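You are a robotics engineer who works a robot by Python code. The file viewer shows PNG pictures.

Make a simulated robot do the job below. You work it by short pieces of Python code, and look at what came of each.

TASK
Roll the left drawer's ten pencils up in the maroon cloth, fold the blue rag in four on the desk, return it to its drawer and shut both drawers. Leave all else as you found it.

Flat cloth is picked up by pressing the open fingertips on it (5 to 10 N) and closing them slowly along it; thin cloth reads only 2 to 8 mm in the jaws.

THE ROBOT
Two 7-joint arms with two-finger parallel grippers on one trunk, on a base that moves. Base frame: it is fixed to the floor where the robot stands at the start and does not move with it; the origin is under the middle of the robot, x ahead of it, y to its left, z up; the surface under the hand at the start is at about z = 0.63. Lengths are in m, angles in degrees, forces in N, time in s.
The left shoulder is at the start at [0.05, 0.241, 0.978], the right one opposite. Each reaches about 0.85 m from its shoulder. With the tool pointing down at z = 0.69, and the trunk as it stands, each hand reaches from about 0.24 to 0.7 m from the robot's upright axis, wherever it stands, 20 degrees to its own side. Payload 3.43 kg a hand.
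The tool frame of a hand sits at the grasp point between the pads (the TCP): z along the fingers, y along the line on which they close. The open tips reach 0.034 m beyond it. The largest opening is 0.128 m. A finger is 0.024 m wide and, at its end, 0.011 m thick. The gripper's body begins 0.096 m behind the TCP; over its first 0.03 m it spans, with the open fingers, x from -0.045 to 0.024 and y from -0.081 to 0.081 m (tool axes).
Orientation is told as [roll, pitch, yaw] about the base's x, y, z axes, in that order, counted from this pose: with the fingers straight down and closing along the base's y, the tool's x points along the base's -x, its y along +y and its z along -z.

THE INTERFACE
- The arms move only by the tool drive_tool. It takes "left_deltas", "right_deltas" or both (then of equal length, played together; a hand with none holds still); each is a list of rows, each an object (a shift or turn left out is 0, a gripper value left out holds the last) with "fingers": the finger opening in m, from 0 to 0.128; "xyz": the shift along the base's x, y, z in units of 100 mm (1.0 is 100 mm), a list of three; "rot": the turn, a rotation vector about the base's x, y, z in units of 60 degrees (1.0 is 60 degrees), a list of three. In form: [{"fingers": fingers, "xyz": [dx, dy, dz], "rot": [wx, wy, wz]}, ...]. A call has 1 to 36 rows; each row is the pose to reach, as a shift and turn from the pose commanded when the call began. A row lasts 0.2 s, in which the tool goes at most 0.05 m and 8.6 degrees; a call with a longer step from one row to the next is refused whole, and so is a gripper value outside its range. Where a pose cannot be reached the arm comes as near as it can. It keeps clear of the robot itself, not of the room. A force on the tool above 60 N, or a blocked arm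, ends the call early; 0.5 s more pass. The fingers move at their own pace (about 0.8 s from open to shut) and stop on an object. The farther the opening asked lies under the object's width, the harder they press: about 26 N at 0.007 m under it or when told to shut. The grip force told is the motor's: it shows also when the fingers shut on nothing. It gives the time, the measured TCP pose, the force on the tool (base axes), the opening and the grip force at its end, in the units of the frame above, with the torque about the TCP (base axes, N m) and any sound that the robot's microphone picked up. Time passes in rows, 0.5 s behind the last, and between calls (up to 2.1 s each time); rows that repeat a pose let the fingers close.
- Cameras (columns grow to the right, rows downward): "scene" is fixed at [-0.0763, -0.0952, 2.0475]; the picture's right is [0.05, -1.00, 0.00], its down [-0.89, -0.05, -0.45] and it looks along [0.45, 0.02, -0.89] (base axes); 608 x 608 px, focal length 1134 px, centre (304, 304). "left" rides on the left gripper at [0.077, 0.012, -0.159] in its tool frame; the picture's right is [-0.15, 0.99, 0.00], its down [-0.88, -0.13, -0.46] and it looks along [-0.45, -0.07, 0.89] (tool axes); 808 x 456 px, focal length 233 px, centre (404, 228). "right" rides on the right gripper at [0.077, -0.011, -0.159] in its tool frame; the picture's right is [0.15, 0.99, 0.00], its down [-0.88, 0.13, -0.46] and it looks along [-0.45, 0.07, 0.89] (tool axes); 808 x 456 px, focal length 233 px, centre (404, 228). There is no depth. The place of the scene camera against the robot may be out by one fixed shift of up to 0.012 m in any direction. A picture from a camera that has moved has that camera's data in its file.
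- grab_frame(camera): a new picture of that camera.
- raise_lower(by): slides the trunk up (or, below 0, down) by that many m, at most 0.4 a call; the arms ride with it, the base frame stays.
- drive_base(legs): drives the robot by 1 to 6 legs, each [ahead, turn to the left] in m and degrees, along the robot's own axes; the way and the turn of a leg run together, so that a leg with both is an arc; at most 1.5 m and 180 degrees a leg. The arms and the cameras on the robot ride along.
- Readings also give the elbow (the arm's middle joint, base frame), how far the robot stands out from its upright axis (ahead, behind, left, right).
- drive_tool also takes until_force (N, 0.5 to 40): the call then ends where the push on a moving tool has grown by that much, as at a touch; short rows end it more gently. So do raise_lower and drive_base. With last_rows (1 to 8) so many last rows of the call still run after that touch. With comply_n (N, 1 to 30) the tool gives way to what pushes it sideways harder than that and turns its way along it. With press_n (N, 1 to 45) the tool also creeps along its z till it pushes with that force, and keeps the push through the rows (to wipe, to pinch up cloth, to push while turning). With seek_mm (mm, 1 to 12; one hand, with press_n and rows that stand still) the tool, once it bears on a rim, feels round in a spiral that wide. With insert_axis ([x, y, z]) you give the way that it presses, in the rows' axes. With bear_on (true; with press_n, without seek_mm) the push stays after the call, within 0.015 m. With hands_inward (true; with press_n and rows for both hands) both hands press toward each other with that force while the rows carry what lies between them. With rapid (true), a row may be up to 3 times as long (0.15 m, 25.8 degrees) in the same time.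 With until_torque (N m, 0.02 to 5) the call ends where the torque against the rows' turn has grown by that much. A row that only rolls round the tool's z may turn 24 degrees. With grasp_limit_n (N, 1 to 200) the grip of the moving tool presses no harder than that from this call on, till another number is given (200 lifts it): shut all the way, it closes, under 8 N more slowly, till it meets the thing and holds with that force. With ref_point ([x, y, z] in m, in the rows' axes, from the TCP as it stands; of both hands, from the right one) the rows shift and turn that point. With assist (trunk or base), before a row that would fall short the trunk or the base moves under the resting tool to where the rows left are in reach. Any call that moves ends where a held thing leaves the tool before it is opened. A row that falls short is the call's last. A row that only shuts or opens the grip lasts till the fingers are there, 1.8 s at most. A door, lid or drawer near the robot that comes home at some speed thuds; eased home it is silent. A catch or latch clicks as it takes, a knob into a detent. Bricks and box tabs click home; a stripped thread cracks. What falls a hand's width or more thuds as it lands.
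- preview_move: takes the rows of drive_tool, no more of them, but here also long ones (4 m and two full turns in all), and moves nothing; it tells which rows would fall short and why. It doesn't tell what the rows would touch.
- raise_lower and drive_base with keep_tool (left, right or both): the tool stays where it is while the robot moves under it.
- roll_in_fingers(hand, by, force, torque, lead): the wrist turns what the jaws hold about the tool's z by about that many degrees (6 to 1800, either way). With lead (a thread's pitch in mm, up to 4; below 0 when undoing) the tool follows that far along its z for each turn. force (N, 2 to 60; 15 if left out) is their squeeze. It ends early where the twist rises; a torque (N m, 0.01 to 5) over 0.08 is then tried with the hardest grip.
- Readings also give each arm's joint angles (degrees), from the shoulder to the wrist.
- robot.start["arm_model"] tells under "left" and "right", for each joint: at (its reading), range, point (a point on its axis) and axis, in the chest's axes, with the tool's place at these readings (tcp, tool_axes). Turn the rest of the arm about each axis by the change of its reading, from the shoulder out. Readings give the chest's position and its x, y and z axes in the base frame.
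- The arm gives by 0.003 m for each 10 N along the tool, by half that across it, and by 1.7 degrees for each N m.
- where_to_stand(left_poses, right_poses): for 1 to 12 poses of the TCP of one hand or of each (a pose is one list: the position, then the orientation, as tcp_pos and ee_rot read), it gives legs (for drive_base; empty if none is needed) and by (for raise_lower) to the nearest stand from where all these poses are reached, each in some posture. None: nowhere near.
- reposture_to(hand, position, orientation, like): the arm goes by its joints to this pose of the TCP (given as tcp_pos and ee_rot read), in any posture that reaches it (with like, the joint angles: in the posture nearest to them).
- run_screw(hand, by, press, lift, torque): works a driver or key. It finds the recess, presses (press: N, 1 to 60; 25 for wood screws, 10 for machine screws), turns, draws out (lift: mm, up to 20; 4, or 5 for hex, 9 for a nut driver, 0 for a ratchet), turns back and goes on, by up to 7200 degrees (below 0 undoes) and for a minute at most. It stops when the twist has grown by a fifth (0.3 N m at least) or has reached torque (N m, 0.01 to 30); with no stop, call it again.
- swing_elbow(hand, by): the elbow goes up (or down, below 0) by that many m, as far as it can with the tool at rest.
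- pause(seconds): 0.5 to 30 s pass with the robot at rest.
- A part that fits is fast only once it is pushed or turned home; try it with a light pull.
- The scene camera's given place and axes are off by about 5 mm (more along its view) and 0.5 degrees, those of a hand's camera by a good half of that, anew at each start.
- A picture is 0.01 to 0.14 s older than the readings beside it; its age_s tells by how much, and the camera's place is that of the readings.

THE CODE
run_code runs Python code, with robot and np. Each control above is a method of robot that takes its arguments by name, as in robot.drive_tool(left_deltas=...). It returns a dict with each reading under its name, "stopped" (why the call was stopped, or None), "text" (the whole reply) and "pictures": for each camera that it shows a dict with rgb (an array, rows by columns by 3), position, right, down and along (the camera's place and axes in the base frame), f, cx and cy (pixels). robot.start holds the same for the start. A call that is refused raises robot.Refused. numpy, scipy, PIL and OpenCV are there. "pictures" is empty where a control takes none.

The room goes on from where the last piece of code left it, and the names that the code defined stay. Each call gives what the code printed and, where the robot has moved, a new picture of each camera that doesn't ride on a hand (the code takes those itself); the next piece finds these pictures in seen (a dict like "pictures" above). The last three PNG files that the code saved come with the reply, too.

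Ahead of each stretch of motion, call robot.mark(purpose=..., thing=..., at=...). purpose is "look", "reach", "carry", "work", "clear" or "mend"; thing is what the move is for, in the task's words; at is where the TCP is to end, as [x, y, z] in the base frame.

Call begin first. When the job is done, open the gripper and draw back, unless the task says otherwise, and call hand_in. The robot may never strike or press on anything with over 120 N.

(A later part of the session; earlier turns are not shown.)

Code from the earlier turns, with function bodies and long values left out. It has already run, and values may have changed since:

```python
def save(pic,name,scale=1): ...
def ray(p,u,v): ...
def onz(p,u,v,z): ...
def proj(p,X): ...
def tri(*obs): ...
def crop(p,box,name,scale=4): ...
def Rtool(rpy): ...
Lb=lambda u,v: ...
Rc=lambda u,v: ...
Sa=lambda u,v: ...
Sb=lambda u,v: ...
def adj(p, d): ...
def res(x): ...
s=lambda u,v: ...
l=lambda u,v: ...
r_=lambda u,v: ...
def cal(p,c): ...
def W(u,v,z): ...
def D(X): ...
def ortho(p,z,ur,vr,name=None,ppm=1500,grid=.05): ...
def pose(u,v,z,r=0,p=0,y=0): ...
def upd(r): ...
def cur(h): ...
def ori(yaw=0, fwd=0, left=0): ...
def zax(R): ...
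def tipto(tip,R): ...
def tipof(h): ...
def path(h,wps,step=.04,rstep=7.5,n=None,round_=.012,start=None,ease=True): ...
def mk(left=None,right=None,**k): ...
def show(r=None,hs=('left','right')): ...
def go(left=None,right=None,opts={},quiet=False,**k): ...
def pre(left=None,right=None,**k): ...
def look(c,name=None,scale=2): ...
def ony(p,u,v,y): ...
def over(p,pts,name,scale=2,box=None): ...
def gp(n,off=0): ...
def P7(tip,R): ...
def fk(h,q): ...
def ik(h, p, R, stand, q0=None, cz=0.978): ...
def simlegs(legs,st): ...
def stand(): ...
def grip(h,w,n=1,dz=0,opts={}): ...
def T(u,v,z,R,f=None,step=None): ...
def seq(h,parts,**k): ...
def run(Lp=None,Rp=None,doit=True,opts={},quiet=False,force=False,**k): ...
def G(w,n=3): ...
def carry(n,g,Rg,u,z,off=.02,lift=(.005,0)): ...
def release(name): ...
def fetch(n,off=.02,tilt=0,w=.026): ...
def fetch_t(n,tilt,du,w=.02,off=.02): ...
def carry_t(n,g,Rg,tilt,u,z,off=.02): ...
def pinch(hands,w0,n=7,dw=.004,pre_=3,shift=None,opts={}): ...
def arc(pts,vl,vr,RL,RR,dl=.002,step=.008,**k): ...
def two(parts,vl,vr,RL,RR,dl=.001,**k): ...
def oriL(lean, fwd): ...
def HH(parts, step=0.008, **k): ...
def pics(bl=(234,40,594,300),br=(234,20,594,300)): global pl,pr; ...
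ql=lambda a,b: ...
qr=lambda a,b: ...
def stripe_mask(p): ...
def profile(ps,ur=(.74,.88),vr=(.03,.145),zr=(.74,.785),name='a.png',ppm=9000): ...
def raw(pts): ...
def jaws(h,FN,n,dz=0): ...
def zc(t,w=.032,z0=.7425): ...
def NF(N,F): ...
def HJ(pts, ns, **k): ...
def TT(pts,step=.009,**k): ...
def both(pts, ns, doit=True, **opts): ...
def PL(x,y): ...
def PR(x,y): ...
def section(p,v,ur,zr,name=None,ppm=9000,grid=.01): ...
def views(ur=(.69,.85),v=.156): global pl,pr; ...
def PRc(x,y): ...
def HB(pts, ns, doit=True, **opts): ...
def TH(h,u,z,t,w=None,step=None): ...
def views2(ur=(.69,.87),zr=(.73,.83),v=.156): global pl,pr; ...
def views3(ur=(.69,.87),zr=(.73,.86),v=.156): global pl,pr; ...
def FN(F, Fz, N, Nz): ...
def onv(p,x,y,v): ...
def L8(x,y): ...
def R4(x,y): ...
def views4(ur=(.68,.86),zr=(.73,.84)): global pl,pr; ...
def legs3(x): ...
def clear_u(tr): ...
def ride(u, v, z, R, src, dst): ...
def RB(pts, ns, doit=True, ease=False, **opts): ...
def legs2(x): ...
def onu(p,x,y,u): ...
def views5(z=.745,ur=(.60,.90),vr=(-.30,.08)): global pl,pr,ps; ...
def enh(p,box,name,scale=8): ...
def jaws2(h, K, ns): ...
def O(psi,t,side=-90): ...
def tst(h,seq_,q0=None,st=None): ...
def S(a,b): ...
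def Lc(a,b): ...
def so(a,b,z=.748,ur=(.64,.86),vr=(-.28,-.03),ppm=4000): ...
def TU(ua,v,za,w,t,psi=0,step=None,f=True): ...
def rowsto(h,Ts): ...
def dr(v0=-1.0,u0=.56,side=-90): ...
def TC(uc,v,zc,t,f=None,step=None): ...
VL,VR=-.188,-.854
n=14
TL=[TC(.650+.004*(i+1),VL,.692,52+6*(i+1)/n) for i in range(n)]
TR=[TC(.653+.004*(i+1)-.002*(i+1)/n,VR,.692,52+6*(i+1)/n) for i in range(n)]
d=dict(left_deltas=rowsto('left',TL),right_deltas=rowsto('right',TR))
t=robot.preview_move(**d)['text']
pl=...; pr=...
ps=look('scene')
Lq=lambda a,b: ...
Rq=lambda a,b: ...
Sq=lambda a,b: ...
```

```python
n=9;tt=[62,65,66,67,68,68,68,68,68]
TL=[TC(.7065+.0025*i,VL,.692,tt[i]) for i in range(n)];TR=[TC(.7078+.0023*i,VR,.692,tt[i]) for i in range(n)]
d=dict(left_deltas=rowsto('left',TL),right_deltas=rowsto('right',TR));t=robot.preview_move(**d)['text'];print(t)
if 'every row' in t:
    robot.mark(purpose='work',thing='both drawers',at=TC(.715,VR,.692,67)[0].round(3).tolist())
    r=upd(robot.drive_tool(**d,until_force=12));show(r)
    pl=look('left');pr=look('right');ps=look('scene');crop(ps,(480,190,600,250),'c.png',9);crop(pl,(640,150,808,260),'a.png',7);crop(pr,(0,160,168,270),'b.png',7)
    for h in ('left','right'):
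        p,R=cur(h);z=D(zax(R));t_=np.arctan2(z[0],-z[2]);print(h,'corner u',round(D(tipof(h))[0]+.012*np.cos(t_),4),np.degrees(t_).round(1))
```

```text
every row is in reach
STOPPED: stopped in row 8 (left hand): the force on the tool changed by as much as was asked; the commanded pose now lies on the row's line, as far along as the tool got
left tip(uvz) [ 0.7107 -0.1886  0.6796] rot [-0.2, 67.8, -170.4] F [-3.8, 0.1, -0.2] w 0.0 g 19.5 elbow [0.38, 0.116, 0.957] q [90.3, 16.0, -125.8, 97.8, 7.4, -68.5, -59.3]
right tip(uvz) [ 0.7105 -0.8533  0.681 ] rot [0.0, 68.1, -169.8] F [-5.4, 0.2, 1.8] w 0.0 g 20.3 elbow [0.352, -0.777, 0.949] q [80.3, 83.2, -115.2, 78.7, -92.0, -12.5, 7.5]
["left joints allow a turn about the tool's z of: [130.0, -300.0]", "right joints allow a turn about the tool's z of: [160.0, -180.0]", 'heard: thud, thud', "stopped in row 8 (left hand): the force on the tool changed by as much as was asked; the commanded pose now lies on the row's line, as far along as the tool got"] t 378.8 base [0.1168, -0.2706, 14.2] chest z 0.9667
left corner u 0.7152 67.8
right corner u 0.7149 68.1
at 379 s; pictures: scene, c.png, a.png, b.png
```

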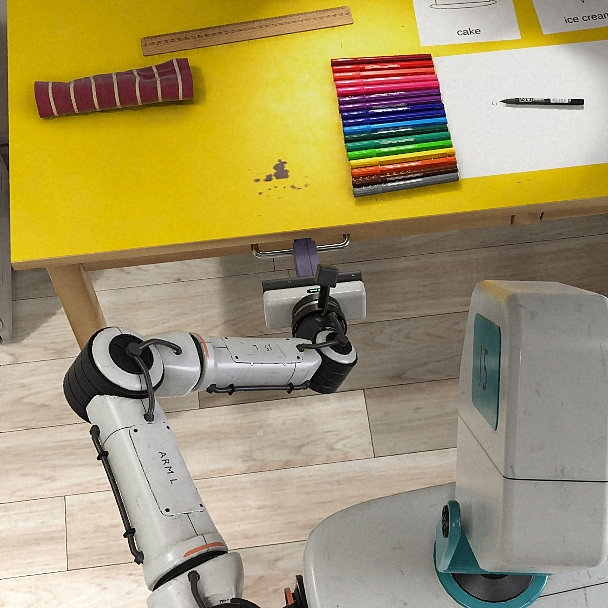

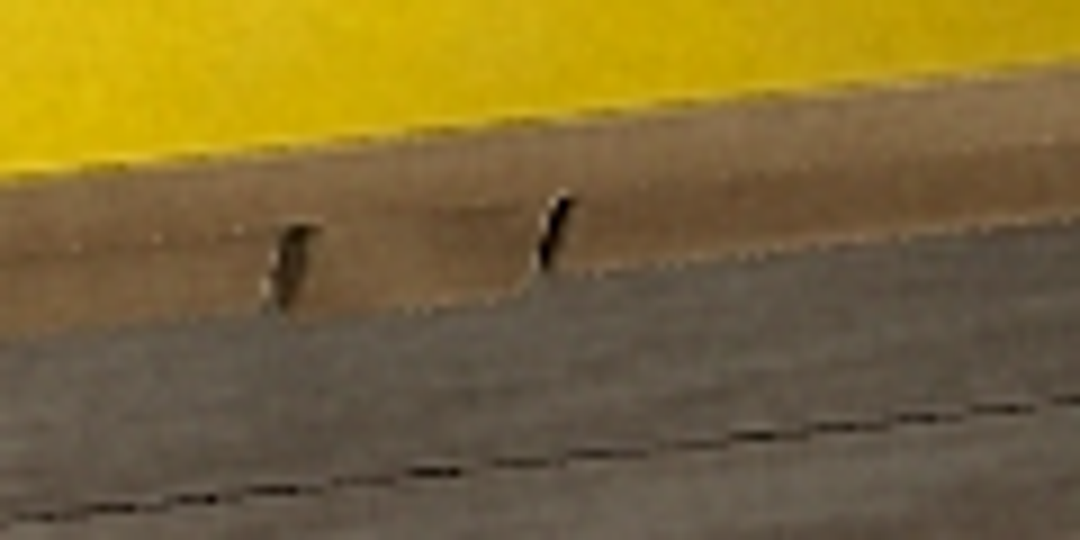

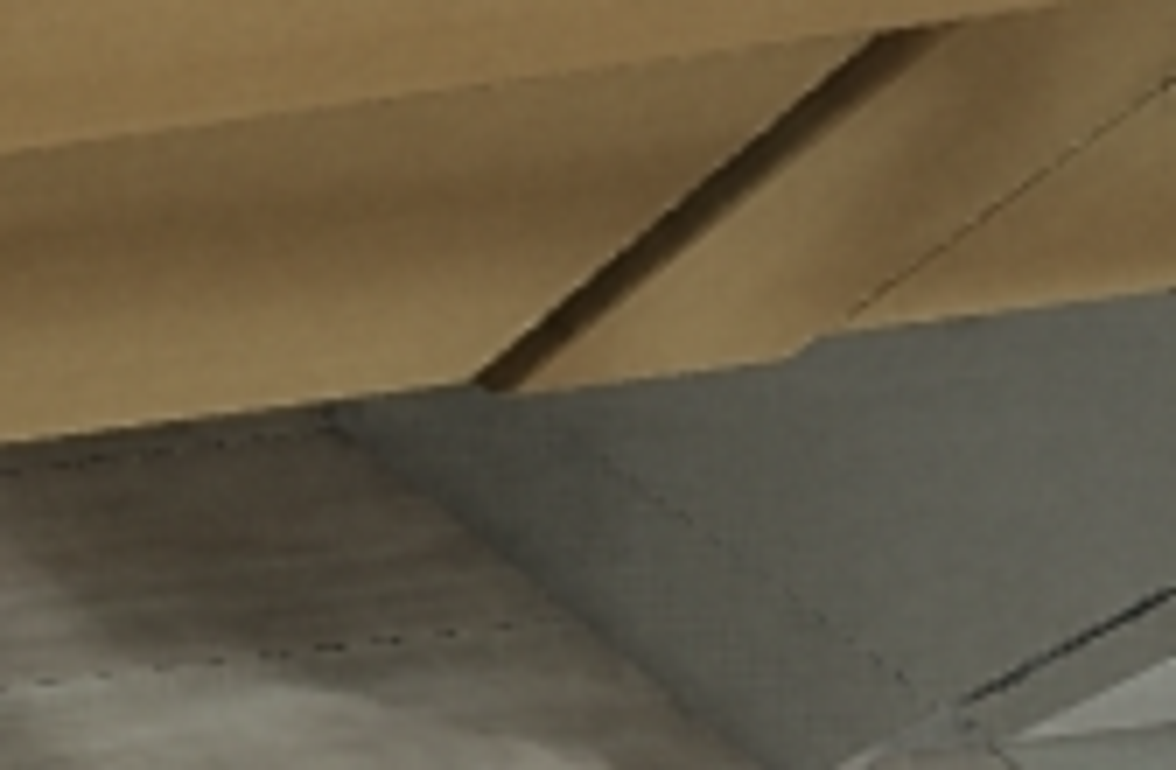

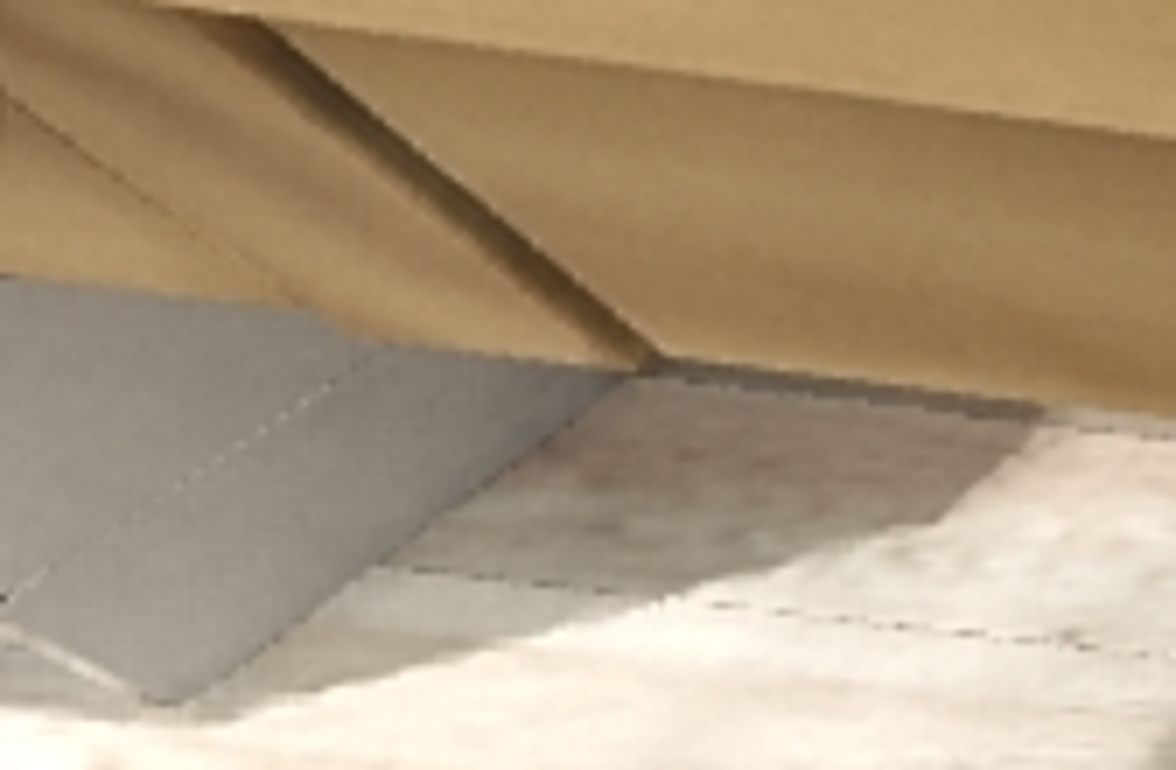

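```python
P={}
for h in ('left','right'):
    t0=D(tipof(h));R_=cur(h)[1]
    P[h]=[[T(t0[0]-.052,t0[1],t0[2]+.021,R_,None,.025),T(.565,t0[1],.76,ori(-180,58),.08)]]
robot.mark(purpose='clear',thing='both drawers',at=P['right'][0][-1][0].round(3).tolist())
r=run(P['left'],P['right'])
pl=look('left');pr=look('right');ps=look('scene');save(ps,'s.png',2);save(pl,'a.png',1.5);save(pr,'b.png',1.5)
```

```text
left tip(uvz) [ 0.566  -0.1859  0.7608] rot [-0.1, 58.6, -170.0] F [0.3, 2.1, 0.6] w 0.08 g 0.0 elbow [0.353, 0.15, 1.023] q [103.0, 24.0, -116.4, 132.3, 28.2, -87.6, -63.8]
right tip(uvz) [ 0.5657 -0.8545  0.7595] rot [-0.1, 58.0, -170.4] F [-1.9, -0.4, 0.6] w 0.0802 g 0.1 elbow [0.208, -0.798, 1.03] q [56.7, 114.8, -82.0, 108.4, -68.0, 6.7, -16.6]
["left joints allow a turn about the tool's z of: [150.0, -310.0]", "right joints allow a turn about the tool's z of: [320.0, -160.0]"] t 381.0 base [0.1166, -0.2706, 14.2] chest z 0.9657
at 381 s; pictures: scene, s.png, a.png, b.png
```

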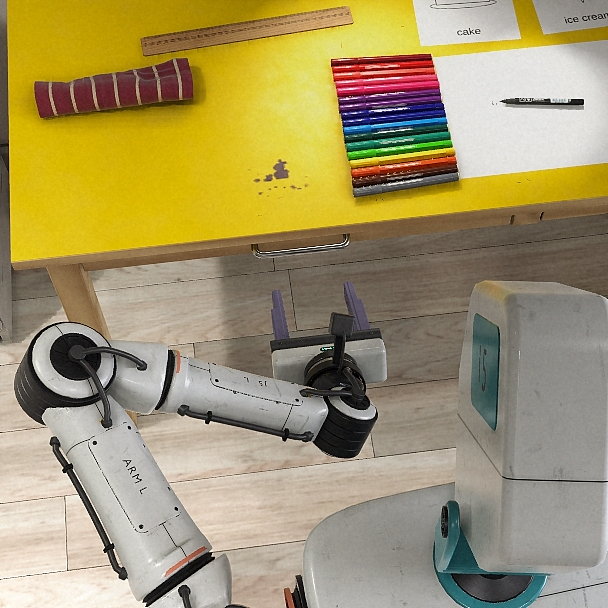

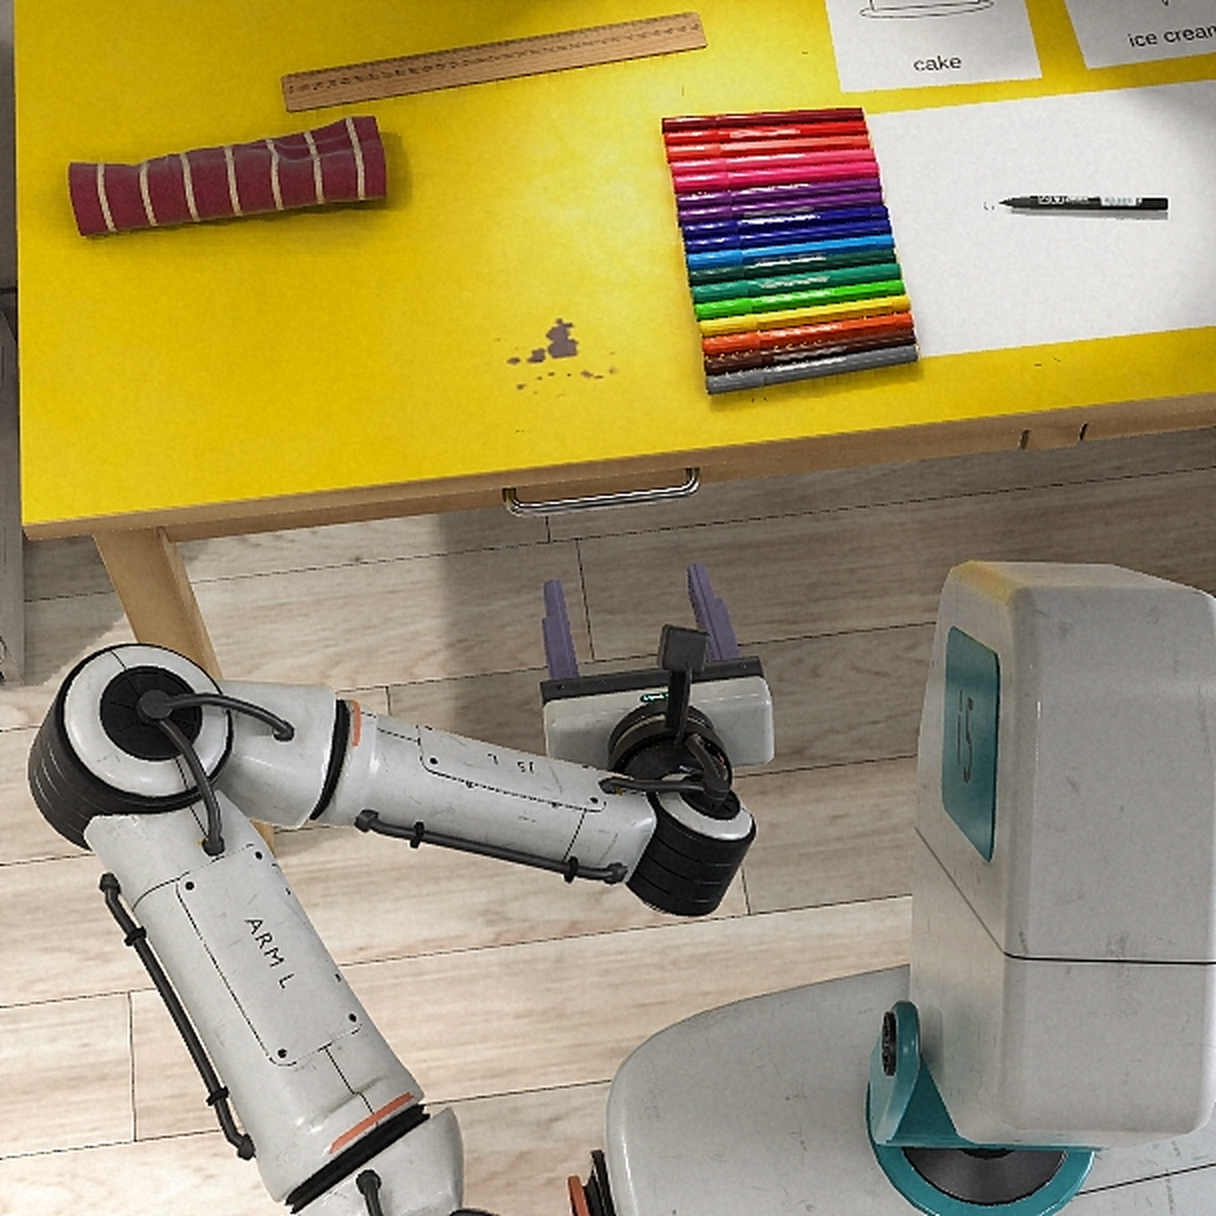

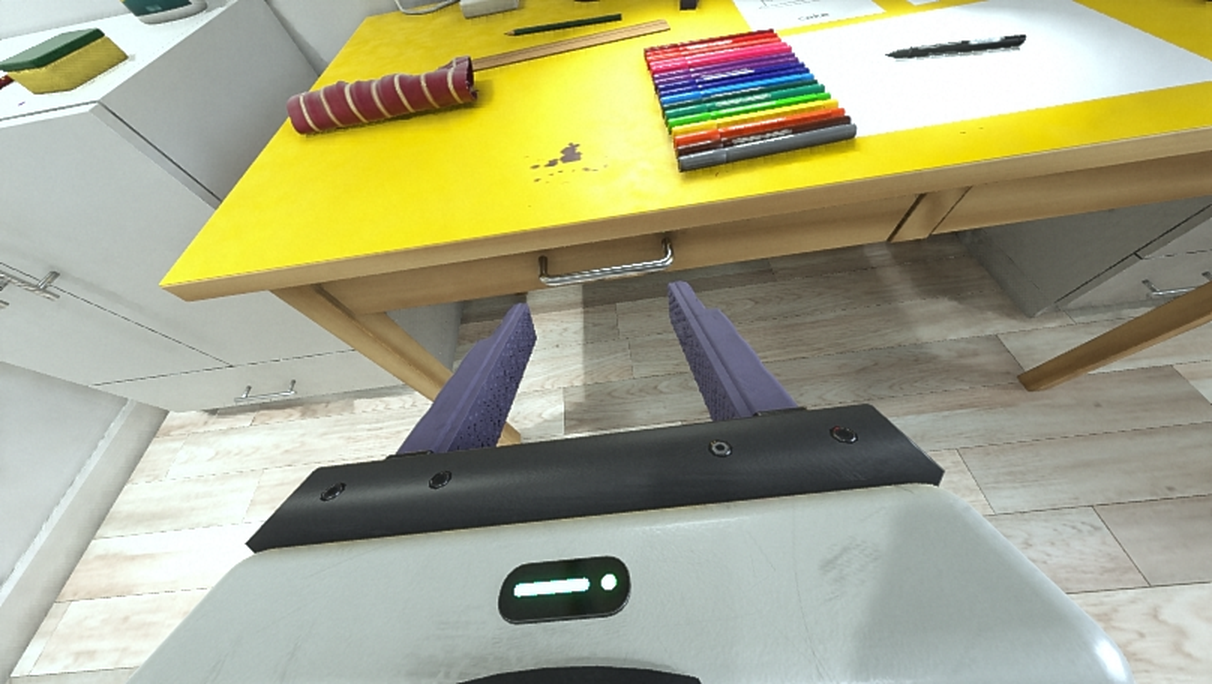

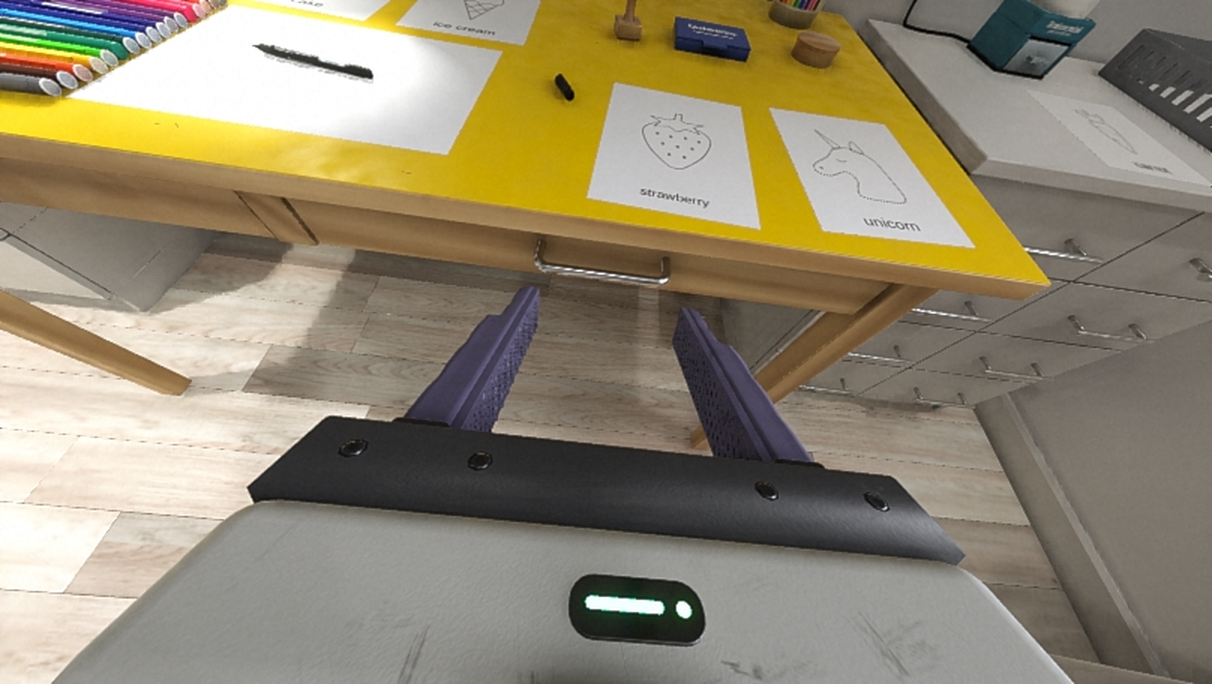

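Request:
hand_in()

```text
Handed in.
```

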